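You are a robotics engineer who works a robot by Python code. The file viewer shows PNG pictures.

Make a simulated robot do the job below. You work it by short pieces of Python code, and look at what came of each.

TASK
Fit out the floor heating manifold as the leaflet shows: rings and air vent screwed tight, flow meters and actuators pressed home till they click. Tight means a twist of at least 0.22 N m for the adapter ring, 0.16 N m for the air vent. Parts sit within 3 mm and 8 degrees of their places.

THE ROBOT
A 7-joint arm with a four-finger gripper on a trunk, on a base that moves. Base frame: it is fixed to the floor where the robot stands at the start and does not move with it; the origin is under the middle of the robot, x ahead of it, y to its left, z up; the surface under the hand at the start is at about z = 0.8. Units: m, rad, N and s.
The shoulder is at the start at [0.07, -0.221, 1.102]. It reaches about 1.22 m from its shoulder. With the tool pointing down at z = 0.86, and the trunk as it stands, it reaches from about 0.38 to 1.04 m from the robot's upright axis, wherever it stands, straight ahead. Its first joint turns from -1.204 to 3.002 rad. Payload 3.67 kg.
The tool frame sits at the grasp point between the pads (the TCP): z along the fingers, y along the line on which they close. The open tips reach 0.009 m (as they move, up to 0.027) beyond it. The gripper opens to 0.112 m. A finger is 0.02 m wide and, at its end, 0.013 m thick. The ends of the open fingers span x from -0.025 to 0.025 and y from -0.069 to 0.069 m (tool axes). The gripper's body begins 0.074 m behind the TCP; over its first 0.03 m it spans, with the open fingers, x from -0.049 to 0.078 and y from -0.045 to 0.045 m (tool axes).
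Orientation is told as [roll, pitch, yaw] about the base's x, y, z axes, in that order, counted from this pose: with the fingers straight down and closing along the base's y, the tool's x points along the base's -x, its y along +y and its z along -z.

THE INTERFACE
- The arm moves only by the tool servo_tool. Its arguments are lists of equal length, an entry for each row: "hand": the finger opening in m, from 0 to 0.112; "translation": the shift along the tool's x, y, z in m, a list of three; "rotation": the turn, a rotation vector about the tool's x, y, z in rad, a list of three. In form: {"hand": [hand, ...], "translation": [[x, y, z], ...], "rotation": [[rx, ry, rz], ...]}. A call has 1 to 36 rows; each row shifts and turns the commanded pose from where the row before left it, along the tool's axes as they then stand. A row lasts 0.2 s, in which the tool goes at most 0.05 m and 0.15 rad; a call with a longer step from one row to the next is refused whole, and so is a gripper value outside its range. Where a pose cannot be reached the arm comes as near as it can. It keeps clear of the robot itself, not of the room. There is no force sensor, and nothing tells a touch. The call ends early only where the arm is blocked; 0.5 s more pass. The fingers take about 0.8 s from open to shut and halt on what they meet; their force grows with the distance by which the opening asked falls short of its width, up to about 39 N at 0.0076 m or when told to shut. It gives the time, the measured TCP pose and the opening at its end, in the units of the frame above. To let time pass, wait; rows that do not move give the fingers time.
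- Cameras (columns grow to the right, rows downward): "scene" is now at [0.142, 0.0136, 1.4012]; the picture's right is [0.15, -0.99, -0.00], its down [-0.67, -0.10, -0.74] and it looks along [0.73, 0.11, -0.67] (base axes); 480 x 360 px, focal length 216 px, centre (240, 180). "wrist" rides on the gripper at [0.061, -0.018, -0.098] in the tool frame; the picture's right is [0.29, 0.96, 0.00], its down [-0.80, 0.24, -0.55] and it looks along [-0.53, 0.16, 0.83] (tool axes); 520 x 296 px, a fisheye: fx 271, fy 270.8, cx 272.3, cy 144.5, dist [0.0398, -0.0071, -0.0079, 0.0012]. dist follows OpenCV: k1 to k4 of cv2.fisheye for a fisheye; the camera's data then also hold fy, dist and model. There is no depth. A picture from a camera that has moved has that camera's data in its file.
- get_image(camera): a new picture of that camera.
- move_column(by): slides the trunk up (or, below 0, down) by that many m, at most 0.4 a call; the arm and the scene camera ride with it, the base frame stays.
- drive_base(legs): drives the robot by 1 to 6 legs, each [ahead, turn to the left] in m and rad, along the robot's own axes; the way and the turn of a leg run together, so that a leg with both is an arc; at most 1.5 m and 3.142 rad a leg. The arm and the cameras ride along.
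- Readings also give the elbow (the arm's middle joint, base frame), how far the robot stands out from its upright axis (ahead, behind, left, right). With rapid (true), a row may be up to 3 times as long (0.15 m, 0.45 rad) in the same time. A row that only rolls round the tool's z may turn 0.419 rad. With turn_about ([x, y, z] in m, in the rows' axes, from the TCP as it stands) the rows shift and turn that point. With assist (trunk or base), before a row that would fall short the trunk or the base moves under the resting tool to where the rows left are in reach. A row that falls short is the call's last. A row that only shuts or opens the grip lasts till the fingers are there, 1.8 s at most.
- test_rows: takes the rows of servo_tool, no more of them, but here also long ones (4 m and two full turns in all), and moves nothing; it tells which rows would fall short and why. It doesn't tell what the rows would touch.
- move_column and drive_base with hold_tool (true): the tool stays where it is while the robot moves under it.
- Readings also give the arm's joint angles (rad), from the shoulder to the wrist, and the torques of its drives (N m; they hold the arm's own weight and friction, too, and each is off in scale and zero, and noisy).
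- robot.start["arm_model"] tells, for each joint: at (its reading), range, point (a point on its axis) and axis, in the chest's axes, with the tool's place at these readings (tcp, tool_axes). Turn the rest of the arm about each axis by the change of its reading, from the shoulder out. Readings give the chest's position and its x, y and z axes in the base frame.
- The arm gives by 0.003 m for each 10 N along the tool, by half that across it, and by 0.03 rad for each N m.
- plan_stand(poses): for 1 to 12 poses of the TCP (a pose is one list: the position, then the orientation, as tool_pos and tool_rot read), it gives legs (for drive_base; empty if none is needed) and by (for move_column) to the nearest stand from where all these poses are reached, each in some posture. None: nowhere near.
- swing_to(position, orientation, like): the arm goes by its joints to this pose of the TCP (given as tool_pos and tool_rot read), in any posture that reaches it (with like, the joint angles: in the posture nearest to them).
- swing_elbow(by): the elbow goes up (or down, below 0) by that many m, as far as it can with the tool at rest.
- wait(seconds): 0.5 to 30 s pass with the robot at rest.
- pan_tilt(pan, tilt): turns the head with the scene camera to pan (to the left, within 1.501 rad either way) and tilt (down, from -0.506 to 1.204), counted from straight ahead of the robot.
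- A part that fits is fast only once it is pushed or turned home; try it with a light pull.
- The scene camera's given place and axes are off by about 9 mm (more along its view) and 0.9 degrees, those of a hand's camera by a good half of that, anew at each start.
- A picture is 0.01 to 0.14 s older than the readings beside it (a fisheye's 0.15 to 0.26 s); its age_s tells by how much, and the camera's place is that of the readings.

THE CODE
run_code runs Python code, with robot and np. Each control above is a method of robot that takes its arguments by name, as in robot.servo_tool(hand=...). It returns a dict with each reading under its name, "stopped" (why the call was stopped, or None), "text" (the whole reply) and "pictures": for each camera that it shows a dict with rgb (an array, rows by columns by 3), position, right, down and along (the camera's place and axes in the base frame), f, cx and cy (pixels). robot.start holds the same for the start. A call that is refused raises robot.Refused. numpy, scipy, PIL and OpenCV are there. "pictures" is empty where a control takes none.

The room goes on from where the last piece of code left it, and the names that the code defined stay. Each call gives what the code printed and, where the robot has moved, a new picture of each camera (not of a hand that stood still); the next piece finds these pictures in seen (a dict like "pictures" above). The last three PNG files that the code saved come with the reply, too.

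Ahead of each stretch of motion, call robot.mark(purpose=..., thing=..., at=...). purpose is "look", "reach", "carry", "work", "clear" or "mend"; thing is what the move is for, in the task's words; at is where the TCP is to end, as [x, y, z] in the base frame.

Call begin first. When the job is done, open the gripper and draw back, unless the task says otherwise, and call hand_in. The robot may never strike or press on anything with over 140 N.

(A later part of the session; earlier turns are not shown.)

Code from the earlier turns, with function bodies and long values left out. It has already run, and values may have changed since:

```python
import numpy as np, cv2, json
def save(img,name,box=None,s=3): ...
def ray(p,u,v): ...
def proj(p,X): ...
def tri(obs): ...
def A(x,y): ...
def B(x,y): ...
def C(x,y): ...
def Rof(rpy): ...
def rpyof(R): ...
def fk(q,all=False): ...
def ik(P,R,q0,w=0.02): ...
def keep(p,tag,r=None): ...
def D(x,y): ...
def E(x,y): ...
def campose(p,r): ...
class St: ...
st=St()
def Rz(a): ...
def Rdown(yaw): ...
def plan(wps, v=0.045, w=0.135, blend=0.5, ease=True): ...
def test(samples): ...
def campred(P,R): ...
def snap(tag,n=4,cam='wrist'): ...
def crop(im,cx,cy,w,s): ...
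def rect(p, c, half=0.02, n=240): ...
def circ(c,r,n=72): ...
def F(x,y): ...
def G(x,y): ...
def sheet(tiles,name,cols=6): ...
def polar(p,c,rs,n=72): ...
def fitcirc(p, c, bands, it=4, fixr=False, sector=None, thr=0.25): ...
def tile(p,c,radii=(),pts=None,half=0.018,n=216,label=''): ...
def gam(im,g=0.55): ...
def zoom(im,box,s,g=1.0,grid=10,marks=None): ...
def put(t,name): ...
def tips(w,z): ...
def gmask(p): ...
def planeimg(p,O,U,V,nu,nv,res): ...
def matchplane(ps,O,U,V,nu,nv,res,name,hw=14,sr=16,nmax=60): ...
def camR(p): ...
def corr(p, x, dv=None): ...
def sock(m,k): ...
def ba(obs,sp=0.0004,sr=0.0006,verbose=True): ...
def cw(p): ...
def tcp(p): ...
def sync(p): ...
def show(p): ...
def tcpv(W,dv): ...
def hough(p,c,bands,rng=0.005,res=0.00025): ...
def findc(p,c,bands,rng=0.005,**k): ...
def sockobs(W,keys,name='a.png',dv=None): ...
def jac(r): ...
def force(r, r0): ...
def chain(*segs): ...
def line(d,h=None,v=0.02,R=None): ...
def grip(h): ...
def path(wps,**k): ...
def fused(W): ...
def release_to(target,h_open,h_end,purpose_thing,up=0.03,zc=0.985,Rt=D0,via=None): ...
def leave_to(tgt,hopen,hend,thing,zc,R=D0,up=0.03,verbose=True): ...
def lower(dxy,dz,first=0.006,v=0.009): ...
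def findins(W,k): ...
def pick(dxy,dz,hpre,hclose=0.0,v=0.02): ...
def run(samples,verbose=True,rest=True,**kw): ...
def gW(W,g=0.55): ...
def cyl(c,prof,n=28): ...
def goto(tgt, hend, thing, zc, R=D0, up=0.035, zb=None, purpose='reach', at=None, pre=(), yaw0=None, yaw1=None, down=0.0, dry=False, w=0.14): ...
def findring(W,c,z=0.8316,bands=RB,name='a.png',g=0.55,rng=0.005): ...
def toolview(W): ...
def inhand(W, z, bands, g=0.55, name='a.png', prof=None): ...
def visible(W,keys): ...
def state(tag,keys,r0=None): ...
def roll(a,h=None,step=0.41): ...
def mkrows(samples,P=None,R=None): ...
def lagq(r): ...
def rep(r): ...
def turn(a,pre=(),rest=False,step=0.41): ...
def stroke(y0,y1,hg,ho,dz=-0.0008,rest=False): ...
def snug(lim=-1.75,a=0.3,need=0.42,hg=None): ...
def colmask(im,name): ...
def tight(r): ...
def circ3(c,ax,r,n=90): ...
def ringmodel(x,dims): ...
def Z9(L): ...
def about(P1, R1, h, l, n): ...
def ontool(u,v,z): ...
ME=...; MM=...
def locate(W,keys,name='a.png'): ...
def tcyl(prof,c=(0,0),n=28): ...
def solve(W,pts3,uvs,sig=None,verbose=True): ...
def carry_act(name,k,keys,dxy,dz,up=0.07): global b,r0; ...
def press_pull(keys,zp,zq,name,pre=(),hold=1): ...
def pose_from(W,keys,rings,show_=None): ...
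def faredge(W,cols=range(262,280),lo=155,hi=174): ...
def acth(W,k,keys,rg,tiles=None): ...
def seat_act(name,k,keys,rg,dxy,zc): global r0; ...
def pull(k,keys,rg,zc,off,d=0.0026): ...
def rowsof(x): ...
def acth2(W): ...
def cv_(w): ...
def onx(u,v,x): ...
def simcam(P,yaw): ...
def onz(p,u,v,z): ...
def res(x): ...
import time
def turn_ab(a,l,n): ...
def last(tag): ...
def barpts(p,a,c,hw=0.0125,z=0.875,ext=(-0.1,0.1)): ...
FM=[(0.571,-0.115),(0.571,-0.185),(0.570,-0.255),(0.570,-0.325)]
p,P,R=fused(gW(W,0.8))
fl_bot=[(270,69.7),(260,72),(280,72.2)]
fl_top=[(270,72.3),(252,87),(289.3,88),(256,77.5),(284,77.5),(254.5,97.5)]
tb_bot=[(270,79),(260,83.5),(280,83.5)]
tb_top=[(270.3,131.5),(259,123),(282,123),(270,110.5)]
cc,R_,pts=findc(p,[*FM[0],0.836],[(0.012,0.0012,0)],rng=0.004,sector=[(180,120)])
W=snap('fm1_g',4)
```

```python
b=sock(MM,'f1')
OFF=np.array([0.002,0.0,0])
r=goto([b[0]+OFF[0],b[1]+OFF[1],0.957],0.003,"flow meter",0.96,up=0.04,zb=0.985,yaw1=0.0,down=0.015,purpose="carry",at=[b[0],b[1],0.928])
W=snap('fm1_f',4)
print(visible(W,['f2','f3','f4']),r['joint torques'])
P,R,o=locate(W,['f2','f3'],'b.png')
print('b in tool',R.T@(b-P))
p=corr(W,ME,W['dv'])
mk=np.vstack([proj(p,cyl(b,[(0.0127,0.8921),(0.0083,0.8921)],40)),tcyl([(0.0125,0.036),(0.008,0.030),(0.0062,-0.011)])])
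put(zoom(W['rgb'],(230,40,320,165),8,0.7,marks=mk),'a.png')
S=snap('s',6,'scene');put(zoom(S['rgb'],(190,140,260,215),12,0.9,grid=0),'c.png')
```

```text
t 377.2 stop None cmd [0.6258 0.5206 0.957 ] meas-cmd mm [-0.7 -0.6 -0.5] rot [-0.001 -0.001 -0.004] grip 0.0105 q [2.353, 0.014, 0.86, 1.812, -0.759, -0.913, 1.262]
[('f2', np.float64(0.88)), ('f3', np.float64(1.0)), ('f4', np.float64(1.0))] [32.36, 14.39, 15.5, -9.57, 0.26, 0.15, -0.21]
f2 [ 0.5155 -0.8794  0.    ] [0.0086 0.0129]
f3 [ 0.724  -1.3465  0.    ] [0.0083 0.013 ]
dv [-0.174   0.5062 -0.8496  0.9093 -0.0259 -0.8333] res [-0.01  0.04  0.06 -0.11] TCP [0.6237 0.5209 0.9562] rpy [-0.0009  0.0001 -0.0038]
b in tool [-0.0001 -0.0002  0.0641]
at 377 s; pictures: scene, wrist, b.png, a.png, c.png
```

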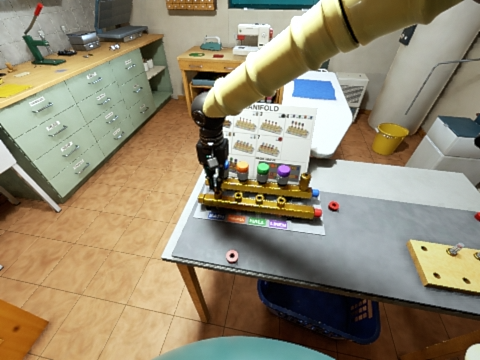

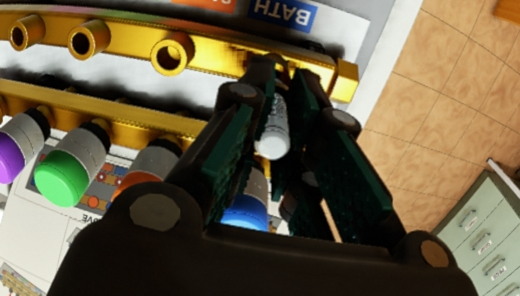

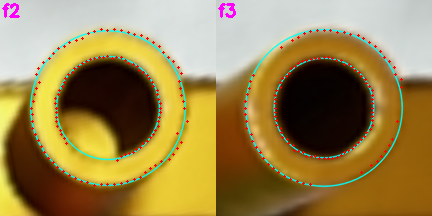

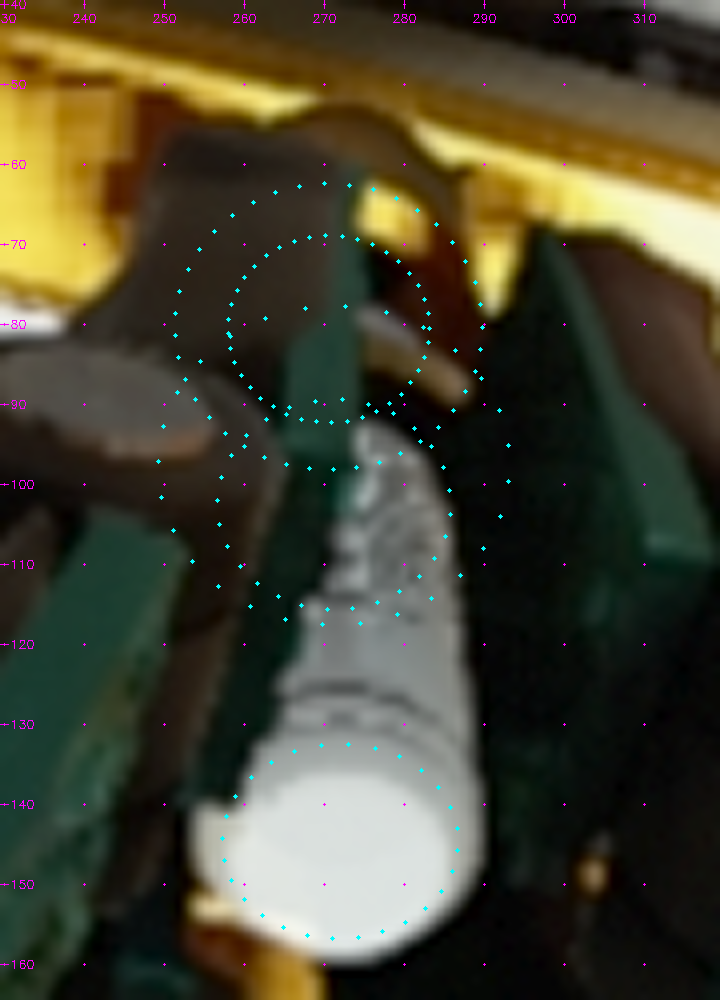

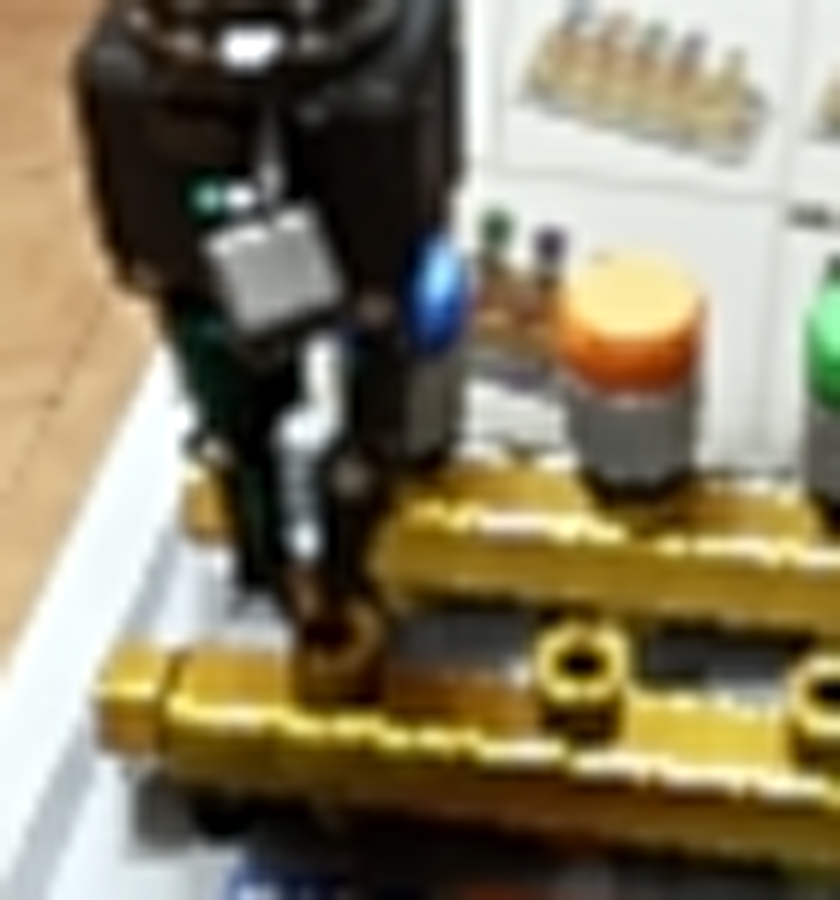

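```python
r0=st.r
robot.mark(purpose="carry",thing="flow meter",at=[b[0],b[1],0.928])
r=lower([0.0001,-0.0002],-0.020,first=0.006,v=0.007)
W,P,R=state('m1',['f2','f3'],r0)
F=force(r,r0)[0]
if F[2]>-4:
    r=run(chain(line([0,0,-0.009],v=0.005)))
    W,P,R=state('m2',['f2','f3'],r0)
put(zoom(W['rgb'],(230,40,320,165),8,0.7,marks=tcyl([(0.0125,0.036),(0.008,0.030),(0.0062,-0.011)])),'a.png')
```

```text
t 378.3 stop None cmd [0.6259 0.5204 0.937 ] meas-cmd mm [-0.7 -0.   1.4] rot [-0.001 -0.001 -0.004] grip 0.0105 q [2.33, 0.003, 0.846, 1.817, -0.782, -0.887, 1.276]
m1 TCP [0.624  0.5206 0.9374] b-P mm [ -0.2   0.  -45.2] z-cmd mm 0.4 tq [32.87, 14.26, 14.64, -8.78, 0.22, 0.22, -0.07] [-1.  -2.1  0.5]
t 379.2 stop None cmd [0.6259 0.5204 0.928 ] meas-cmd mm [-1.2 -0.9  0.2] rot [-0.001  0.001 -0.004] grip 0.0105 q [2.323, -0.003, 0.838, 1.819, -0.785, -0.871, 1.278]
m2 TCP [0.6241 0.5205 0.9275] b-P mm [ -0.3   0.1 -35.4] z-cmd mm -0.5 tq [32.98, 16.39, 15.15, -8.93, 0.0, 0.07, -0.22] [-1.2 -3.6  2.5]
at 379 s; pictures: scene, wrist, a.png
```

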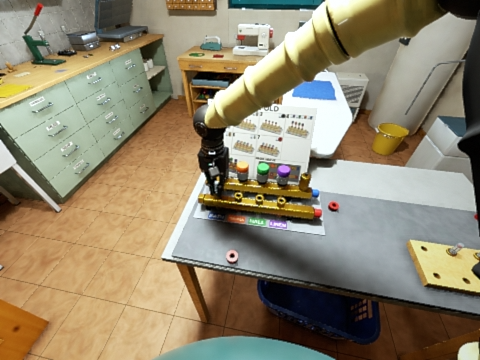

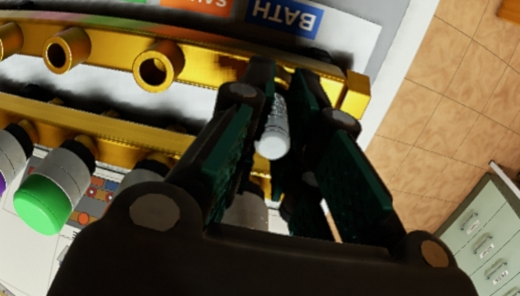

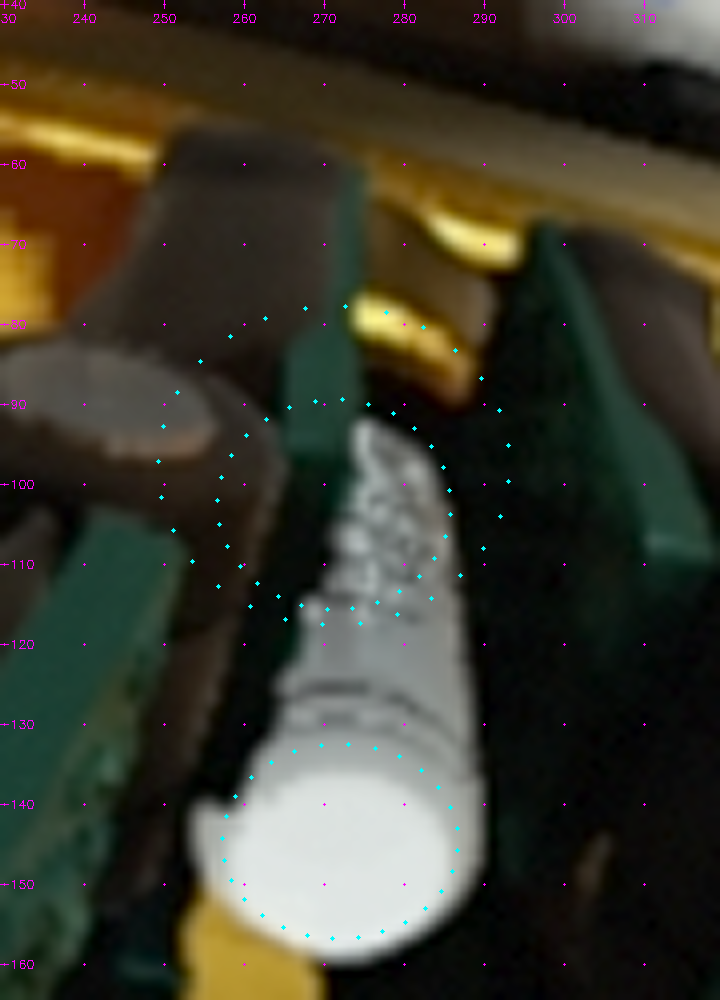

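```python
r1=st.r
robot.mark(purpose="work",thing="flow meter",at=[b[0],b[1],0.926])
r=run(chain(line([0,0,-0.009],v=0.004)))
W,P,R=state('m3',['f2','f3'],r1)
put(zoom(W['rgb'],(230,40,320,165),8,0.7,marks=tcyl([(0.0125,0.036),(0.008,0.030),(0.0062,-0.011)])),'a.png')
```

```text
t 380.3 stop None cmd [0.6259 0.5204 0.919 ] meas-cmd mm [-0.3 -1.5  8.2] rot [ 0.002 -0.005 -0.004] grip 0.0101 q [2.323, -0.009, 0.833, 1.819, -0.787, -0.864, 1.279]
m3 TCP [0.6234 0.5204 0.9262] b-P mm [  0.3   0.2 -34. ] z-cmd mm 7.2 tq [24.47, 7.96, 10.44, -5.64, 0.14, 0.91, -0.11] [  2.2   5.5 -19.6]
at 380 s; pictures: scene, wrist, a.png
```

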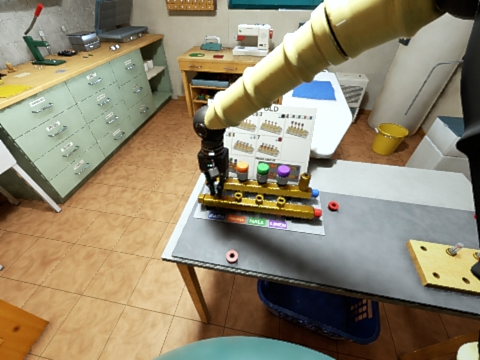

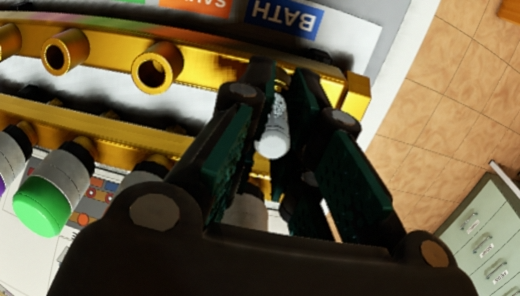

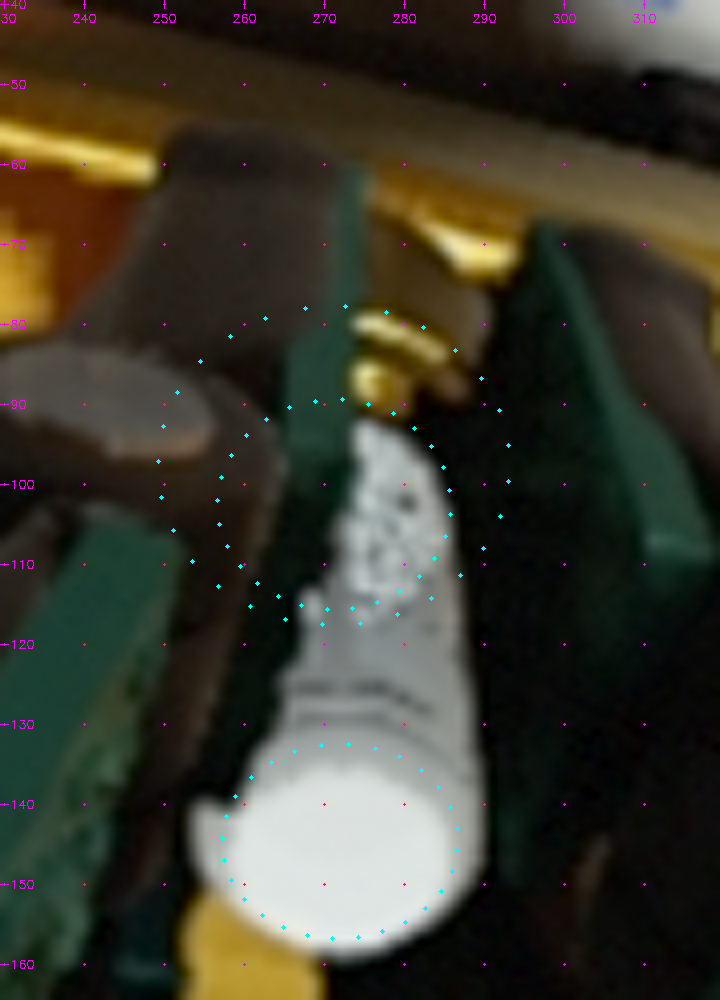

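```python
robot.mark(purpose="work",thing="flow meter",at=[b[0],b[1],0.927])
r=run(chain(line([0,0,0.008],v=0.008),line([0,0,0.0028],v=0.001)))
W,P,R=state('m4',['f2','f3'],r1)
put(zoom(W['rgb'],(230,40,320,165),8,0.7,marks=tcyl([(0.0125,0.036),(0.008,0.030),(0.0062,-0.011)])),'a.png')
```

```text
t 381.8 stop None cmd [0.6259 0.5204 0.9298] meas-cmd mm [-1.  -1.   0.1] rot [ 0.002 -0.003 -0.004] grip 0.0101 q [2.325, 0.002, 0.841, 1.82, -0.791, -0.873, 1.283]
m4 TCP [0.6236 0.5201 0.9308] b-P mm [  0.2   0.5 -38.7] z-cmd mm 1.0 tq [32.71, 14.63, 14.8, -9.08, 0.27, 0.14, -0.22] [ 0.7  1.9 -2. ]
at 382 s; pictures: scene, wrist, a.png
```

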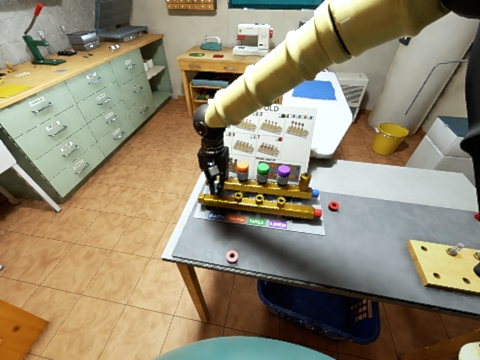

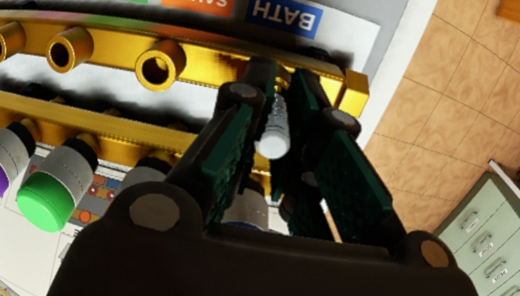

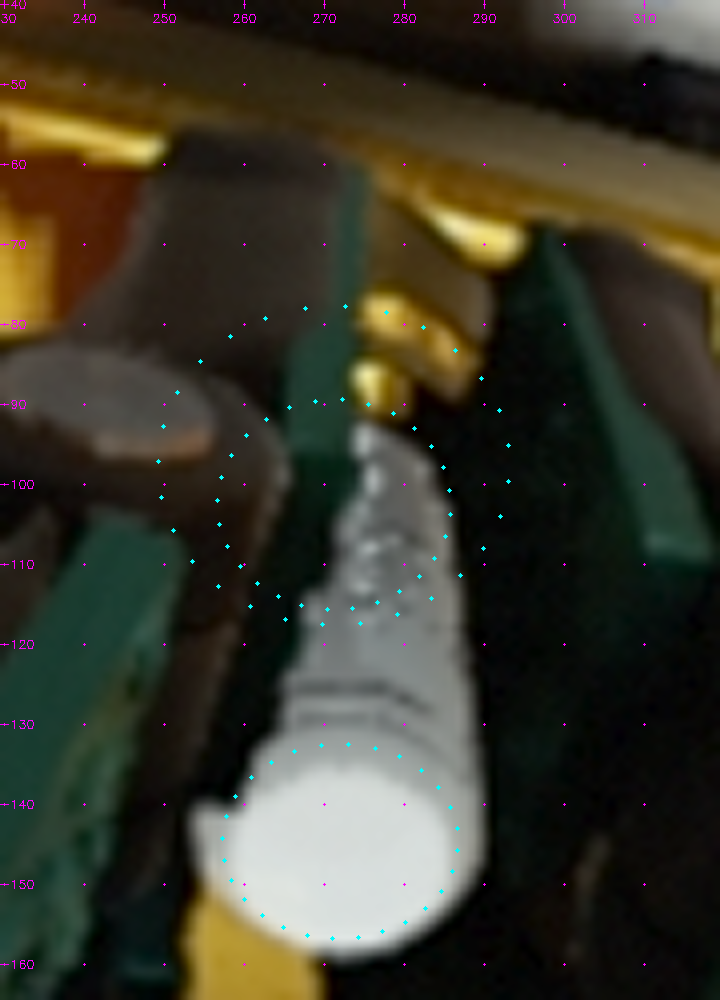

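```python
robot.mark(purpose="work",thing="flow meter",at=[b[0],b[1],0.925])
r=run(chain(line([0,0,0.017],v=0.01),line([0,0,0]),line([0,0,-0.019],v=0.008),line([0,0,-0.009],v=0.004)))
W,P,R=state('m5',['f2','f3'],r1);print(r['joint angles'])
r=run(chain(line([0,0,-0.005],v=0.004)))
W,P,R=state('m6',['f2','f3'],r1)
sheet([zoom(last(t)['rgb'],(240,50,310,165),7,0.7) for t in ['m3','m5','m6']],'a.png',3)
```

```text
t 384.0 stop None cmd [0.6259 0.5204 0.9188] meas-cmd mm [-2.9 -1.   8.5] rot [ 0.004 -0.005 -0.006] grip 0.0101 q [2.321, -0.003, 0.836, 1.822, -0.792, -0.864, 1.285]
m5 TCP [0.6234 0.5204 0.9261] b-P mm [  0.4   0.2 -34. ] z-cmd mm 7.3 tq [24.0, 7.97, 10.12, -3.58, 0.47, 0.09, -0.18] [ -0.9   2.8 -19.3]
[2.321, -0.003, 0.836, 1.822, -0.792, -0.864, 1.285]
t 384.9 stop None cmd [0.6259 0.5204 0.9138] meas-cmd mm [-3.  -1.  13.4] rot [ 0.007 -0.009 -0.005] grip 0.0101 q [2.323, -0.005, 0.834, 1.822, -0.794, -0.86, 1.285]
m6 TCP [0.6232 0.5204 0.9264] b-P mm [  0.5   0.2 -34.2] z-cmd mm 12.6 tq [18.65, 3.27, 6.83, -1.59, 0.49, 0.24, -0.2] [  0.9   5.5 -31.3]
at 385 s; pictures: scene, wrist, a.png
```

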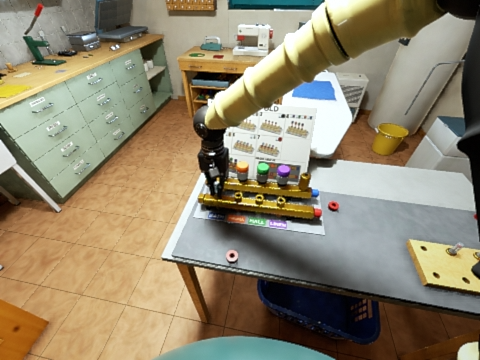

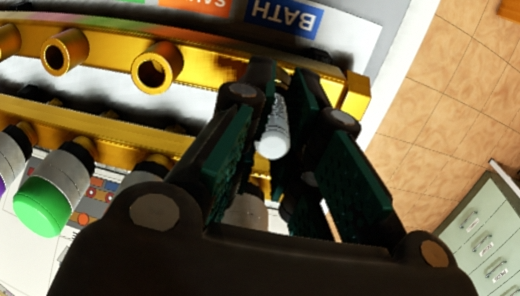

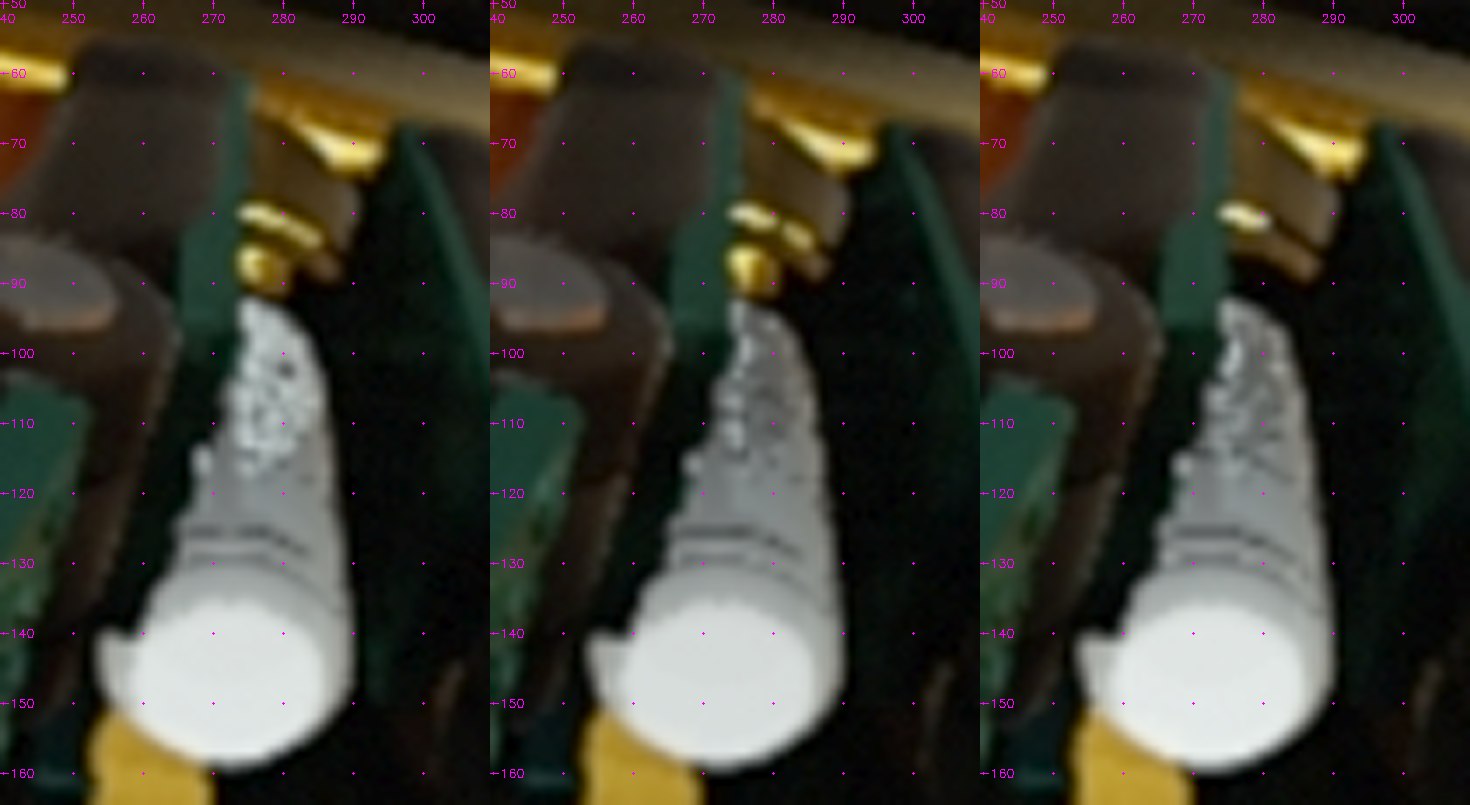

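```python
robot.mark(purpose="work",thing="flow meter",at=[b[0],b[1],0.9265])
r=run(chain(line([0,0,0.9255-st.P[2]],v=0.006),line([0,0,0.0025],v=0.001)))
W,P,R=state('m7',['f2','f3'],r1);print(force(r,r0))
sheet([zoom(last(t)['rgb'],(240,50,310,165),7,0.7) for t in ['m4','m5','m7']],'a.png',3)
```

```text
t 386.4 stop None cmd [0.6259 0.5204 0.928 ] meas-cmd mm [-2.9 -1.1 -0.8] rot [ 0.005 -0.005 -0.003] grip 0.0101 q [2.327, -0.003, 0.834, 1.826, -0.787, -0.859, 1.281]
m7 TCP [0.6233 0.5205 0.9262] b-P mm [  0.4   0.1 -34. ] z-cmd mm -1.8 tq [34.14, 19.87, 14.52, -8.92, 0.23, -0.87, -0.22] [-0.2 -4.9  3.9]
(array([-1.4, -8.6,  6.4]), array([ 1.78,  5.48, -0.98,  0.65, -0.03, -1.02, -0.01]))
at 386 s; pictures: scene, wrist, a.png
```

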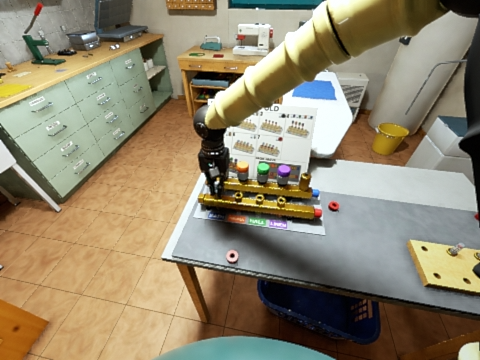

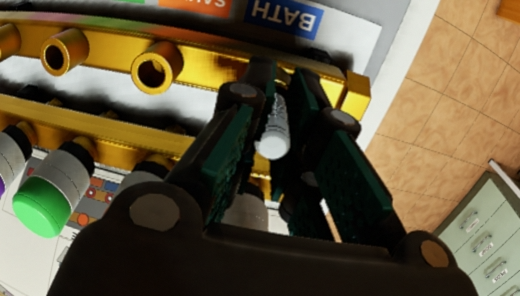

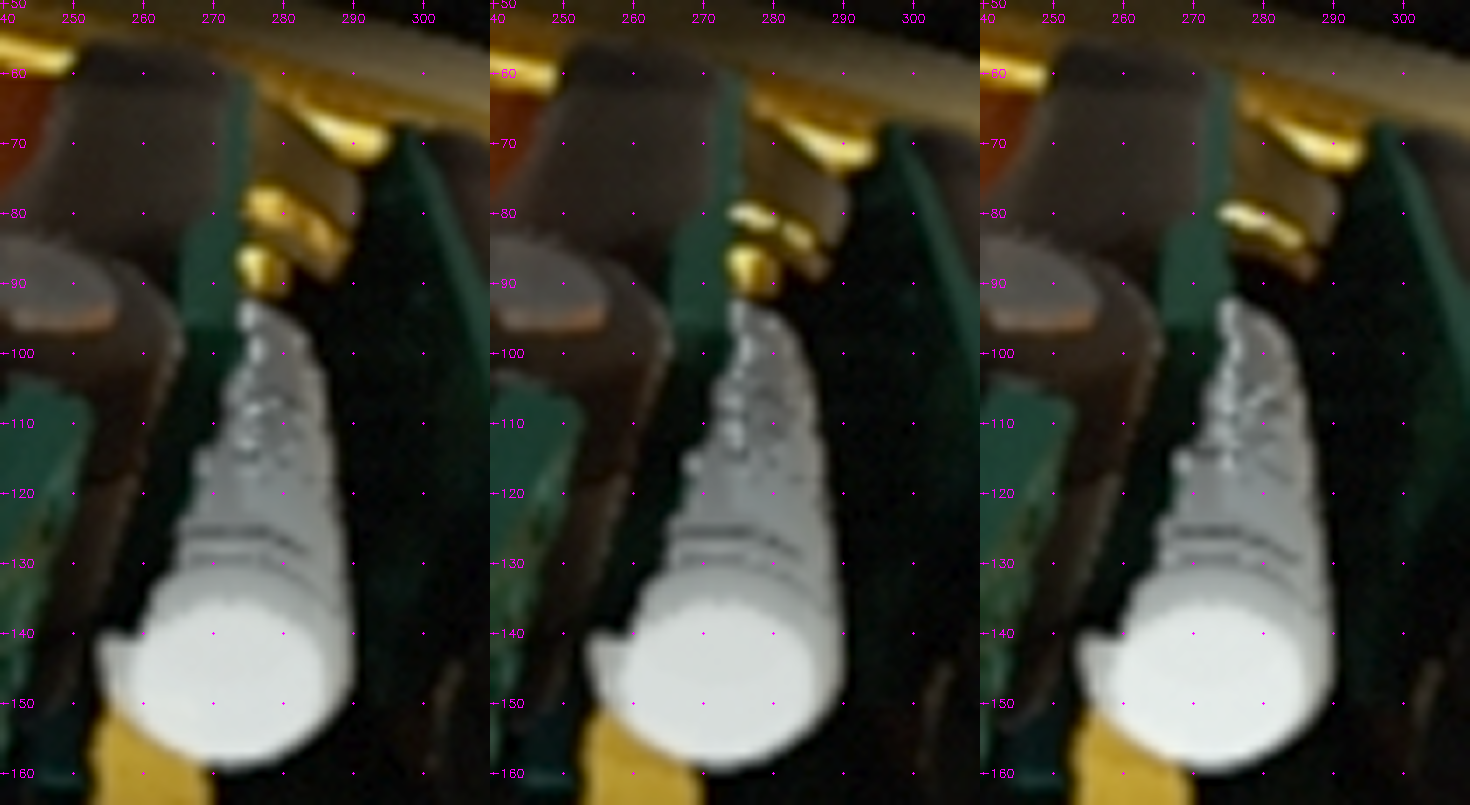

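```python
def leave(thing,h=0.036,up=0.05):
    robot.mark(purpose="clear",thing=thing,at=(st.P+[0,0,up]).tolist())
    return run(chain(grip(h)),rest=False,verbose=False)
def fmfind(W):
    p,P,R=fused(gW(W,0.7))
    cc,R_,pts=findc(p,[P[0],P[1],0.838],[(0.0123,0.001,0)],rng=0.005,sector=[(180,120)])
    c2,R2,pts2=findc(p,[cc[0],cc[1],0.879],[(0.0062,0.0008,-1)],rng=0.003)
    print('flange',(cc-P)*1000,R_,'top',(c2-P)*1000,R2,'P',P)
    sheet([tile(p,cc,R_,pts,half=0.022,n=450),tile(p,c2,R2,pts2,half=0.022,n=450),cv2.resize(gam(W['rgb'],0.7)[40:160,210:330],(450,450),interpolation=cv2.INTER_CUBIC)],'a.png',3)
    return cc-P,c2-P
fmfind(last('fm1_h'))
leave("flow meter")
r=goto([0.5732,-0.1838,0.895],0.04,"flow meter",0.985,up=0.05,zb=0.95,yaw1=0.0,down=0.03,at=[0.572,-0.184,0.868])
W=snap('fm2_h',4)
d1,d2=fmfind(W)
```

```text
flange [  4.0557   0.7425 -57.3312] [0.0122] top [  3.5881   0.6383 -16.3312] [0.0059] P [ 0.5693 -0.115   0.8953]
t 393.2 stop None cmd [ 0.5732 -0.1838  0.895 ] meas-cmd mm [-0.1  3.5  2. ] rot [-0.002 -0.002  0.001] grip 0.0395 q [2.826, 1.623, 0.38, 2.103, -1.585, -1.649, 0.564]
flange [ -0.6377  -1.1567 -58.1324] [0.0122] top [ -1.2259  -1.3981 -17.1324] [0.0059] P [ 0.5727 -0.1819  0.8961]
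at 393 s; pictures: scene, wrist, a.png
```

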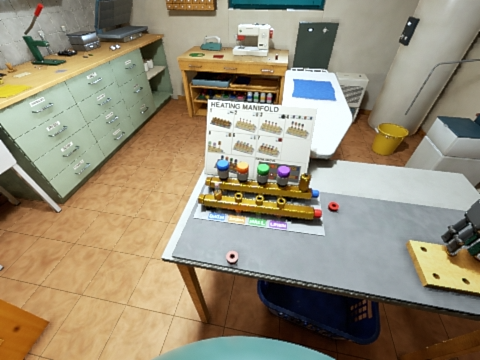

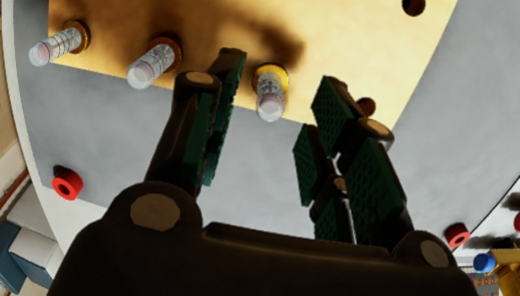

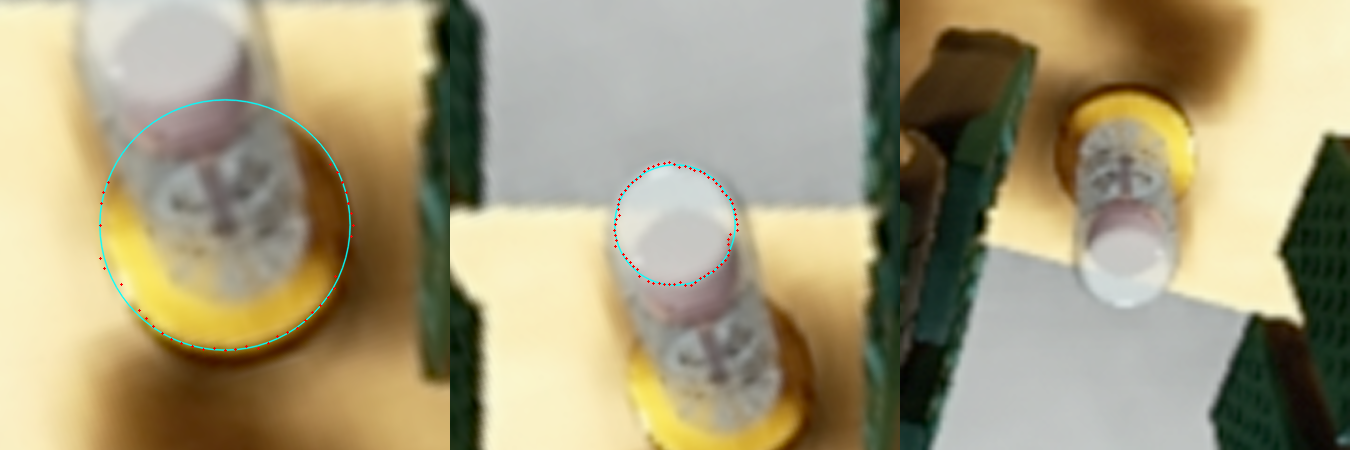

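```python
def fmpick(d1,d2):
    d=(d1+d2)/2;dxy=[d[0]-0.0005,d[1]];dz=0.8678-st.P[2]
    robot.mark(purpose="reach",thing="flow meter",at=(st.P+[dxy[0],dxy[1],dz]).tolist())
    r=pick(dxy,dz,0.03,0.003,v=0.016);return r
def fmcarry(k):
    global b
    b=sock(MM,k)
    return goto([b[0]+OFF[0],b[1]+OFF[1],0.955],0.003,"flow meter",0.96,up=0.04,zb=0.983,yaw1=0.0,down=0.015,purpose="carry",at=[b[0],b[1],0.927])
FMP=[(0.0125,0.036),(0.008,0.030),(0.0062,-0.011)]
def fmlook(tag,keys):
    W=snap(tag,4)
    P,R,o=locate(W,keys,'b.png');print('b in tool',R.T@(b-P))
    p=corr(W,ME,W['dv'])
    mk=np.vstack([proj(p,cyl(b,[(0.0127,0.8921),(0.0083,0.8921)],40)),tcyl(FMP)])
    put(np.hstack([zoom(W['rgb'],(240,40,310,165),7,0.7,marks=mk),zoom(W['rgb'],(240,40,310,165),7,0.7),zoom(last('fm1_f')['rgb'],(240,40,310,165),7,0.7)]),'a.png')
    return W,P,R
r=fmpick(d1,d2)
if 0.009<r['grip_width']<0.0155:
    r=fmcarry('f2')
    W,P,R=fmlook('fm2_f',['f3','f4'])
```

```text
t 395.1 stop None cmd [ 0.5718 -0.1851  0.8678] meas-cmd mm [-0.6  0.2  0.1] rot [0.002 0.    0.002] grip 0.0104 q [2.667, 1.627, 0.478, 2.105, -1.611, -1.597, 0.559]
t 399.6 stop None cmd [0.6272 0.4506 0.955 ] meas-cmd mm [-0.6 -2.8  0.1] rot [ 0.    -0.002  0.002] grip 0.0104 q [2.204, 0.262, 1.012, 1.918, -1.052, -1.077, 1.398]
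f3 [ 0.5909 -1.2552  0.    ] [0.0085 0.0128]
f4 [ 0.7955 -1.0841  0.    ] [0.0082 0.0129]
dv [-0.6555  1.1731  0.0748  0.641  -0.5559 -1.4028] res [ 0.12  0.04 -0.09 -0.12] TCP [0.6248 0.4494 0.9546] rpy [-0.     -0.0002  0.0027]
b in tool [-0.0004  0.0012  0.0624]
at 400 s; pictures: scene, wrist, b.png, a.png
```

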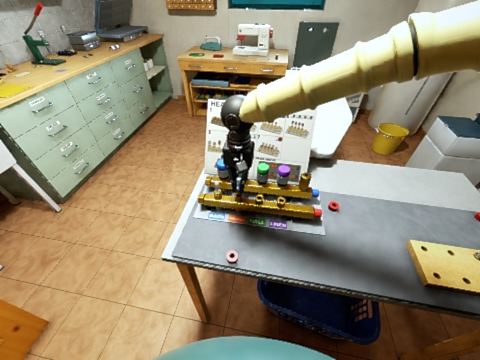

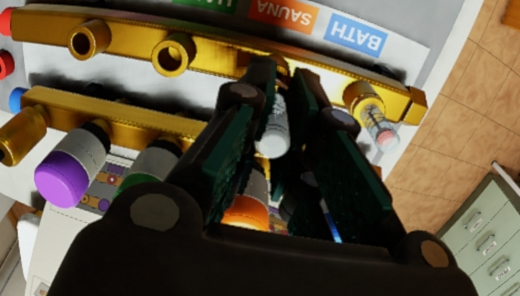

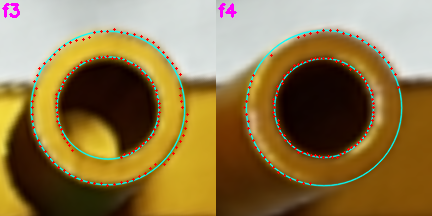

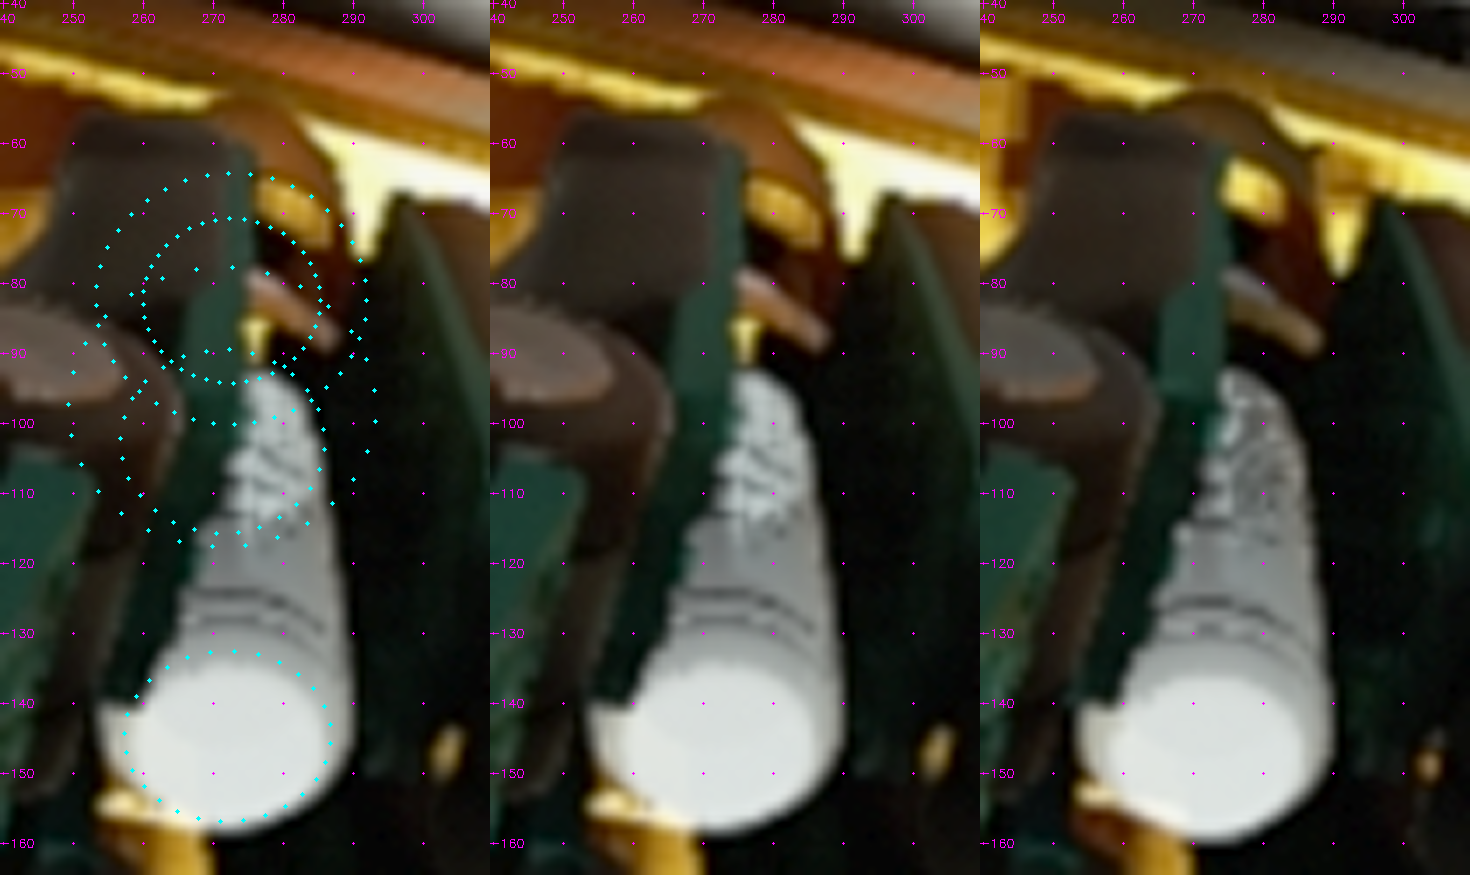

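```python
def fmpress(tag,keys,P,dxy=None):
    global r0
    r0=st.r
    d=(b-P)[:2]-[0.0004,0.0001] if dxy is None else np.array(dxy)
    robot.mark(purpose="carry",thing="flow meter",at=[b[0],b[1],0.927])
    P0=st.P.copy()
    r=run(plan([(P0+[d[0],d[1],-0.005],st.R,st.h),(np.r_[P0[:2]+d,0.935],st.R,st.h)],v=0.007,ease=False,blend=0),rest=False,verbose=False)
    F=force(r,r0)[0];print('in the socket',F,np.array(r['tool_pos'])-st.P)
    if F[2]<-7: return None
    robot.mark(purpose="work",thing="flow meter",at=[b[0],b[1],0.927])
    r=run(chain(line([0,0,0.9185-st.P[2]],v=0.0045)))
    W,P,R=state(tag,keys,r0);return P
def fmpull(tag,keys,zs,s=0.0018):
    r=run(chain(line([0,0,zs-0.0007-st.P[2]],v=0.005),line([0,0,s+0.0007],v=0.001)))
    W,P,R=state(tag,keys,r0);return P
Ps=fmpress('n1',['f3','f4'],P)
if Ps is not None and 0.9255<Ps[2]<0.9285:
    Pp=fmpull('n2',['f3','f4'],Ps[2])
    sheet([zoom(last(t)['rgb'],(240,50,310,165),7,0.7) for t in ['m7','n1','n2']],'a.png',3)
```

```text
in the socket [-0.4 -1.   0.6] [-0.0005 -0.0027  0.001 ]
t 402.1 stop None cmd [0.6272 0.4518 0.9185] meas-cmd mm [-1.  -0.5  9.5] rot [-0.003 -0.001  0.003] grip 0.0104 q [2.173, 0.244, 0.993, 1.92, -1.089, -1.045, 1.419]
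n1 TCP [0.6247 0.4508 0.9267] b-P mm [  0.5  -0.1 -34.6] z-cmd mm 8.2 tq [25.35, -2.04, 12.61, -3.31, 0.09, 1.24, -0.24] [  0.2   4.7 -19.9]
t 403.6 stop None cmd [0.6272 0.4518 0.9285] meas-cmd mm [-1.  -0.5 -0.4] rot [-0.001 -0.001  0.003] grip 0.0104 q [2.178, 0.244, 0.99, 1.923, -1.086, -1.04, 1.419]
n2 TCP [0.6247 0.4507 0.9268] b-P mm [  0.4  -0.1 -34.6] z-cmd mm -1.7 tq [35.2, 3.96, 23.07, -6.19, 0.69, 0.41, -0.12] [-3.1  3.2  2.9]
at 404 s; pictures: scene, wrist, a.png
```

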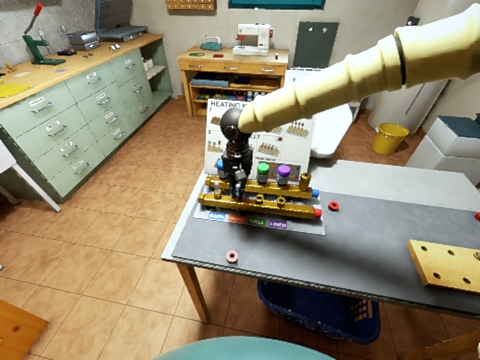

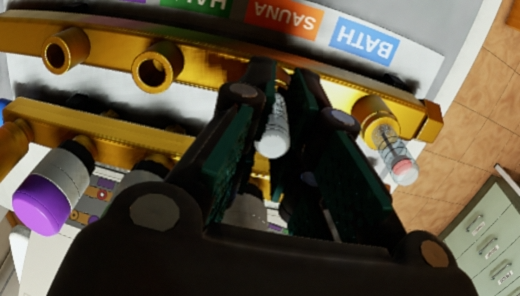

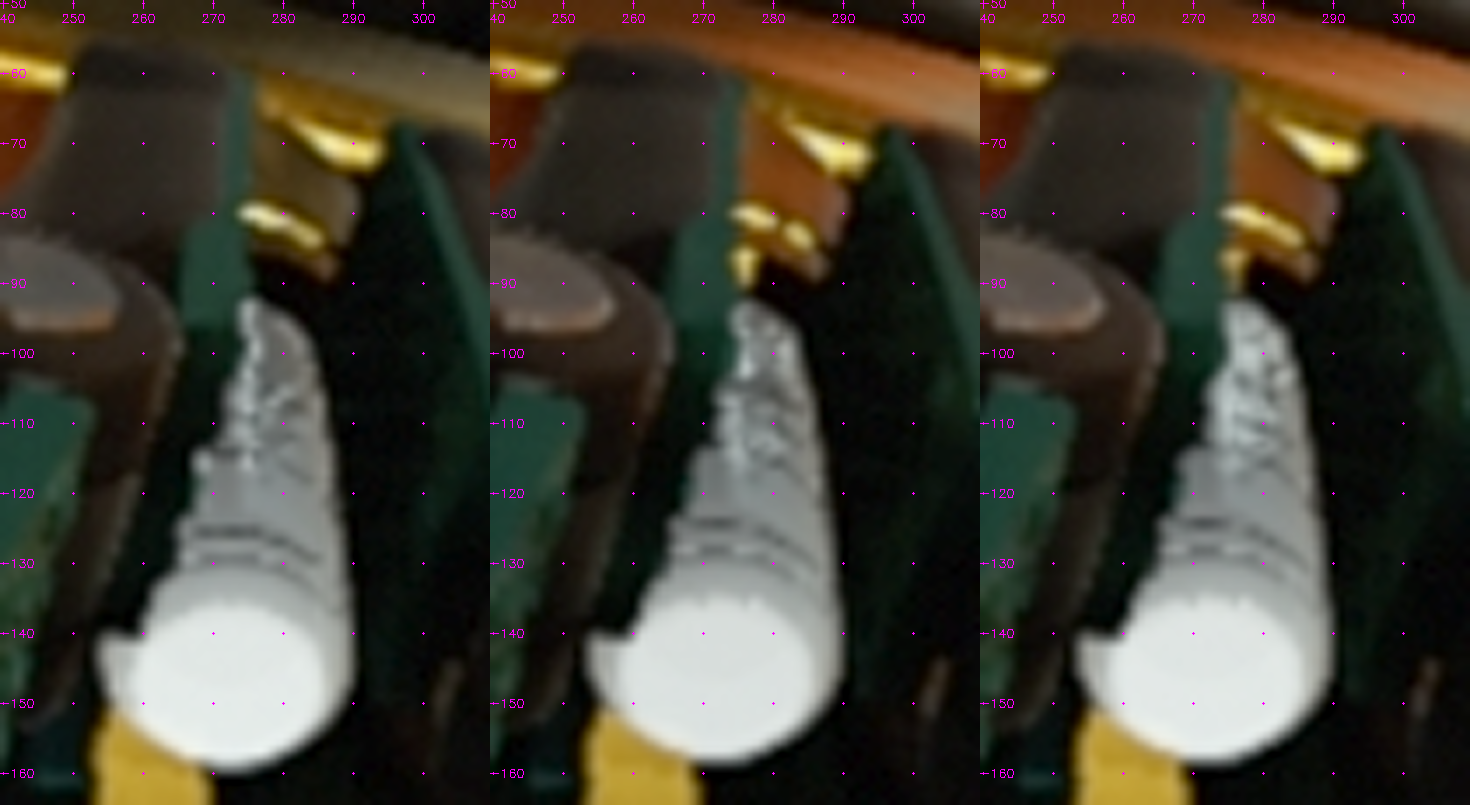

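```python
r=run(chain(line([0,0,0.0009],v=0.0005)))
W,P,R=state('n3',['f3','f4'],r0)
```

```text
t 404.5 stop None cmd [0.6272 0.4518 0.9294] meas-cmd mm [-0.9 -0.5 -1.3] rot [-0.003  0.001  0.003] grip 0.0104 q [2.178, 0.243, 0.99, 1.922, -1.084, -1.042, 1.417]
n3 TCP [0.6248 0.4508 0.9268] b-P mm [  0.4  -0.2 -34.6] z-cmd mm -2.6 tq [37.0, 5.17, 24.93, -8.03, 0.23, 0.91, -0.21] [-1.3  4.3  6.3]
at 405 s; pictures: scene, wrist
```

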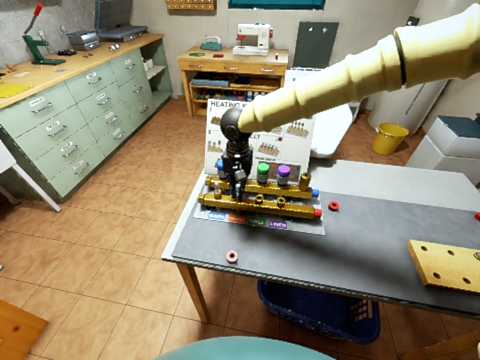

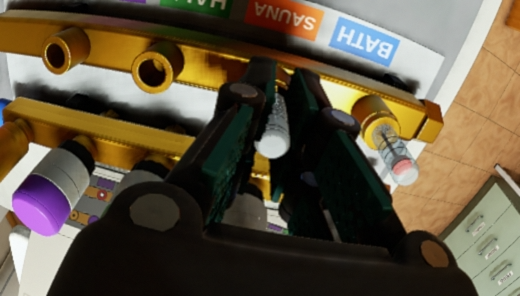

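```python
leave("flow meter")
r=goto([0.5715,-0.2555,0.895],0.04,"flow meter",0.985,up=0.05,zb=0.95,yaw1=0.0,down=0.03,at=[0.571,-0.255,0.868])
W=snap('fm3_h',4)
d1,d2=fmfind(W)
```

```text
t 410.4 stop None cmd [ 0.5715 -0.2555  0.895 ] meas-cmd mm [-1.1 -0.5  0.4] rot [ 0.    -0.003  0.   ] grip 0.0393 q [2.606, 1.714, 0.656, 2.005, -1.635, -1.721, 0.4]
flange [ -0.7189  -0.6458 -57.6628] [0.0119] top [ -1.3906  -0.7328 -16.6628] [0.0057] P [ 0.5706 -0.2553  0.8957]
at 410 s; pictures: scene, wrist, a.png
```

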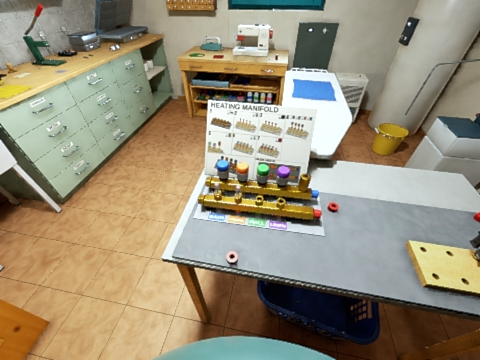

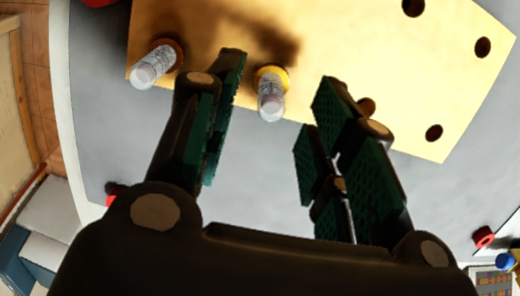

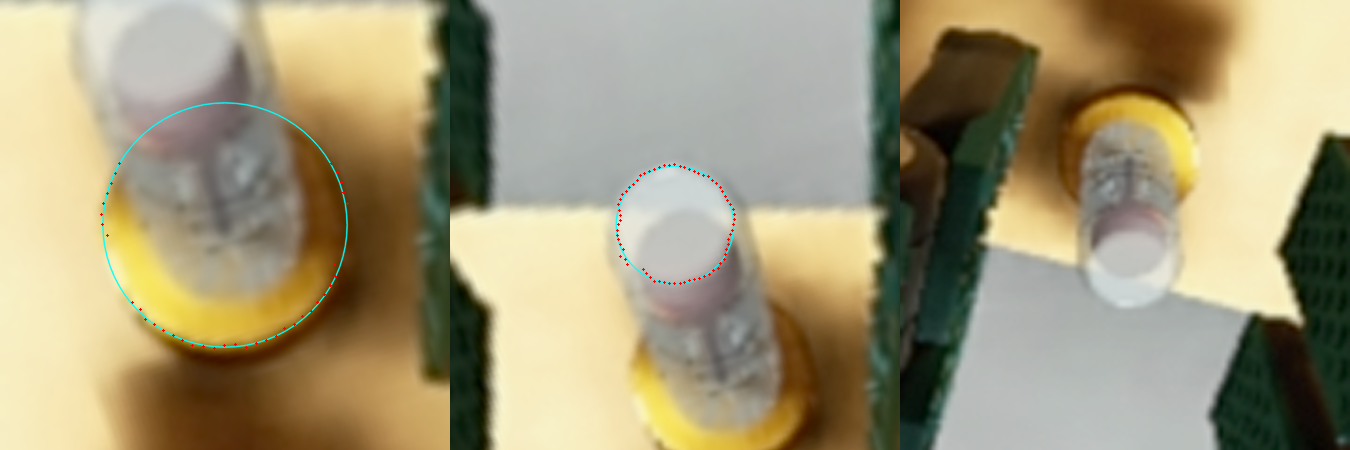

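```python
r=fmpick(d1,d2)
if 0.009<r['grip_width']<0.0155:
    OFF=np.array([0.002,0.0008,0])
    r=fmcarry('f3')
    W,P,R=fmlook('fm3_f',['f4'])
```

```text
t 411.7 stop None cmd [ 0.5699 -0.2562  0.8678] meas-cmd mm [-1.5  0.6  0.4] rot [ 0.006 -0.006  0.001] grip 0.0113 q [2.58, 1.731, 0.635, 2.007, -1.663, -1.681, 0.393]
t 416.3 stop None cmd [0.6286 0.3815 0.955 ] meas-cmd mm [-1.2 -0.9  0.8] rot [ 0.004 -0.005  0.001] grip 0.0111 q [2.211, 0.396, 0.995, 2.0, -1.108, -1.1, 1.37]
f4 [ 1.0688 -1.4447  0.    ] [0.0085 0.0128]
dv [-0.7246  1.0423 -0.9555  0.6241 -0.5491 -0.5689] res [ 0.07 -0.06] TCP [0.6267 0.3818 0.9551] rpy [ 0.0043 -0.0033  0.0016]
b in tool [ 0.0003 -0.0014  0.063 ]
at 416 s; pictures: scene, wrist, b.png, a.png
```

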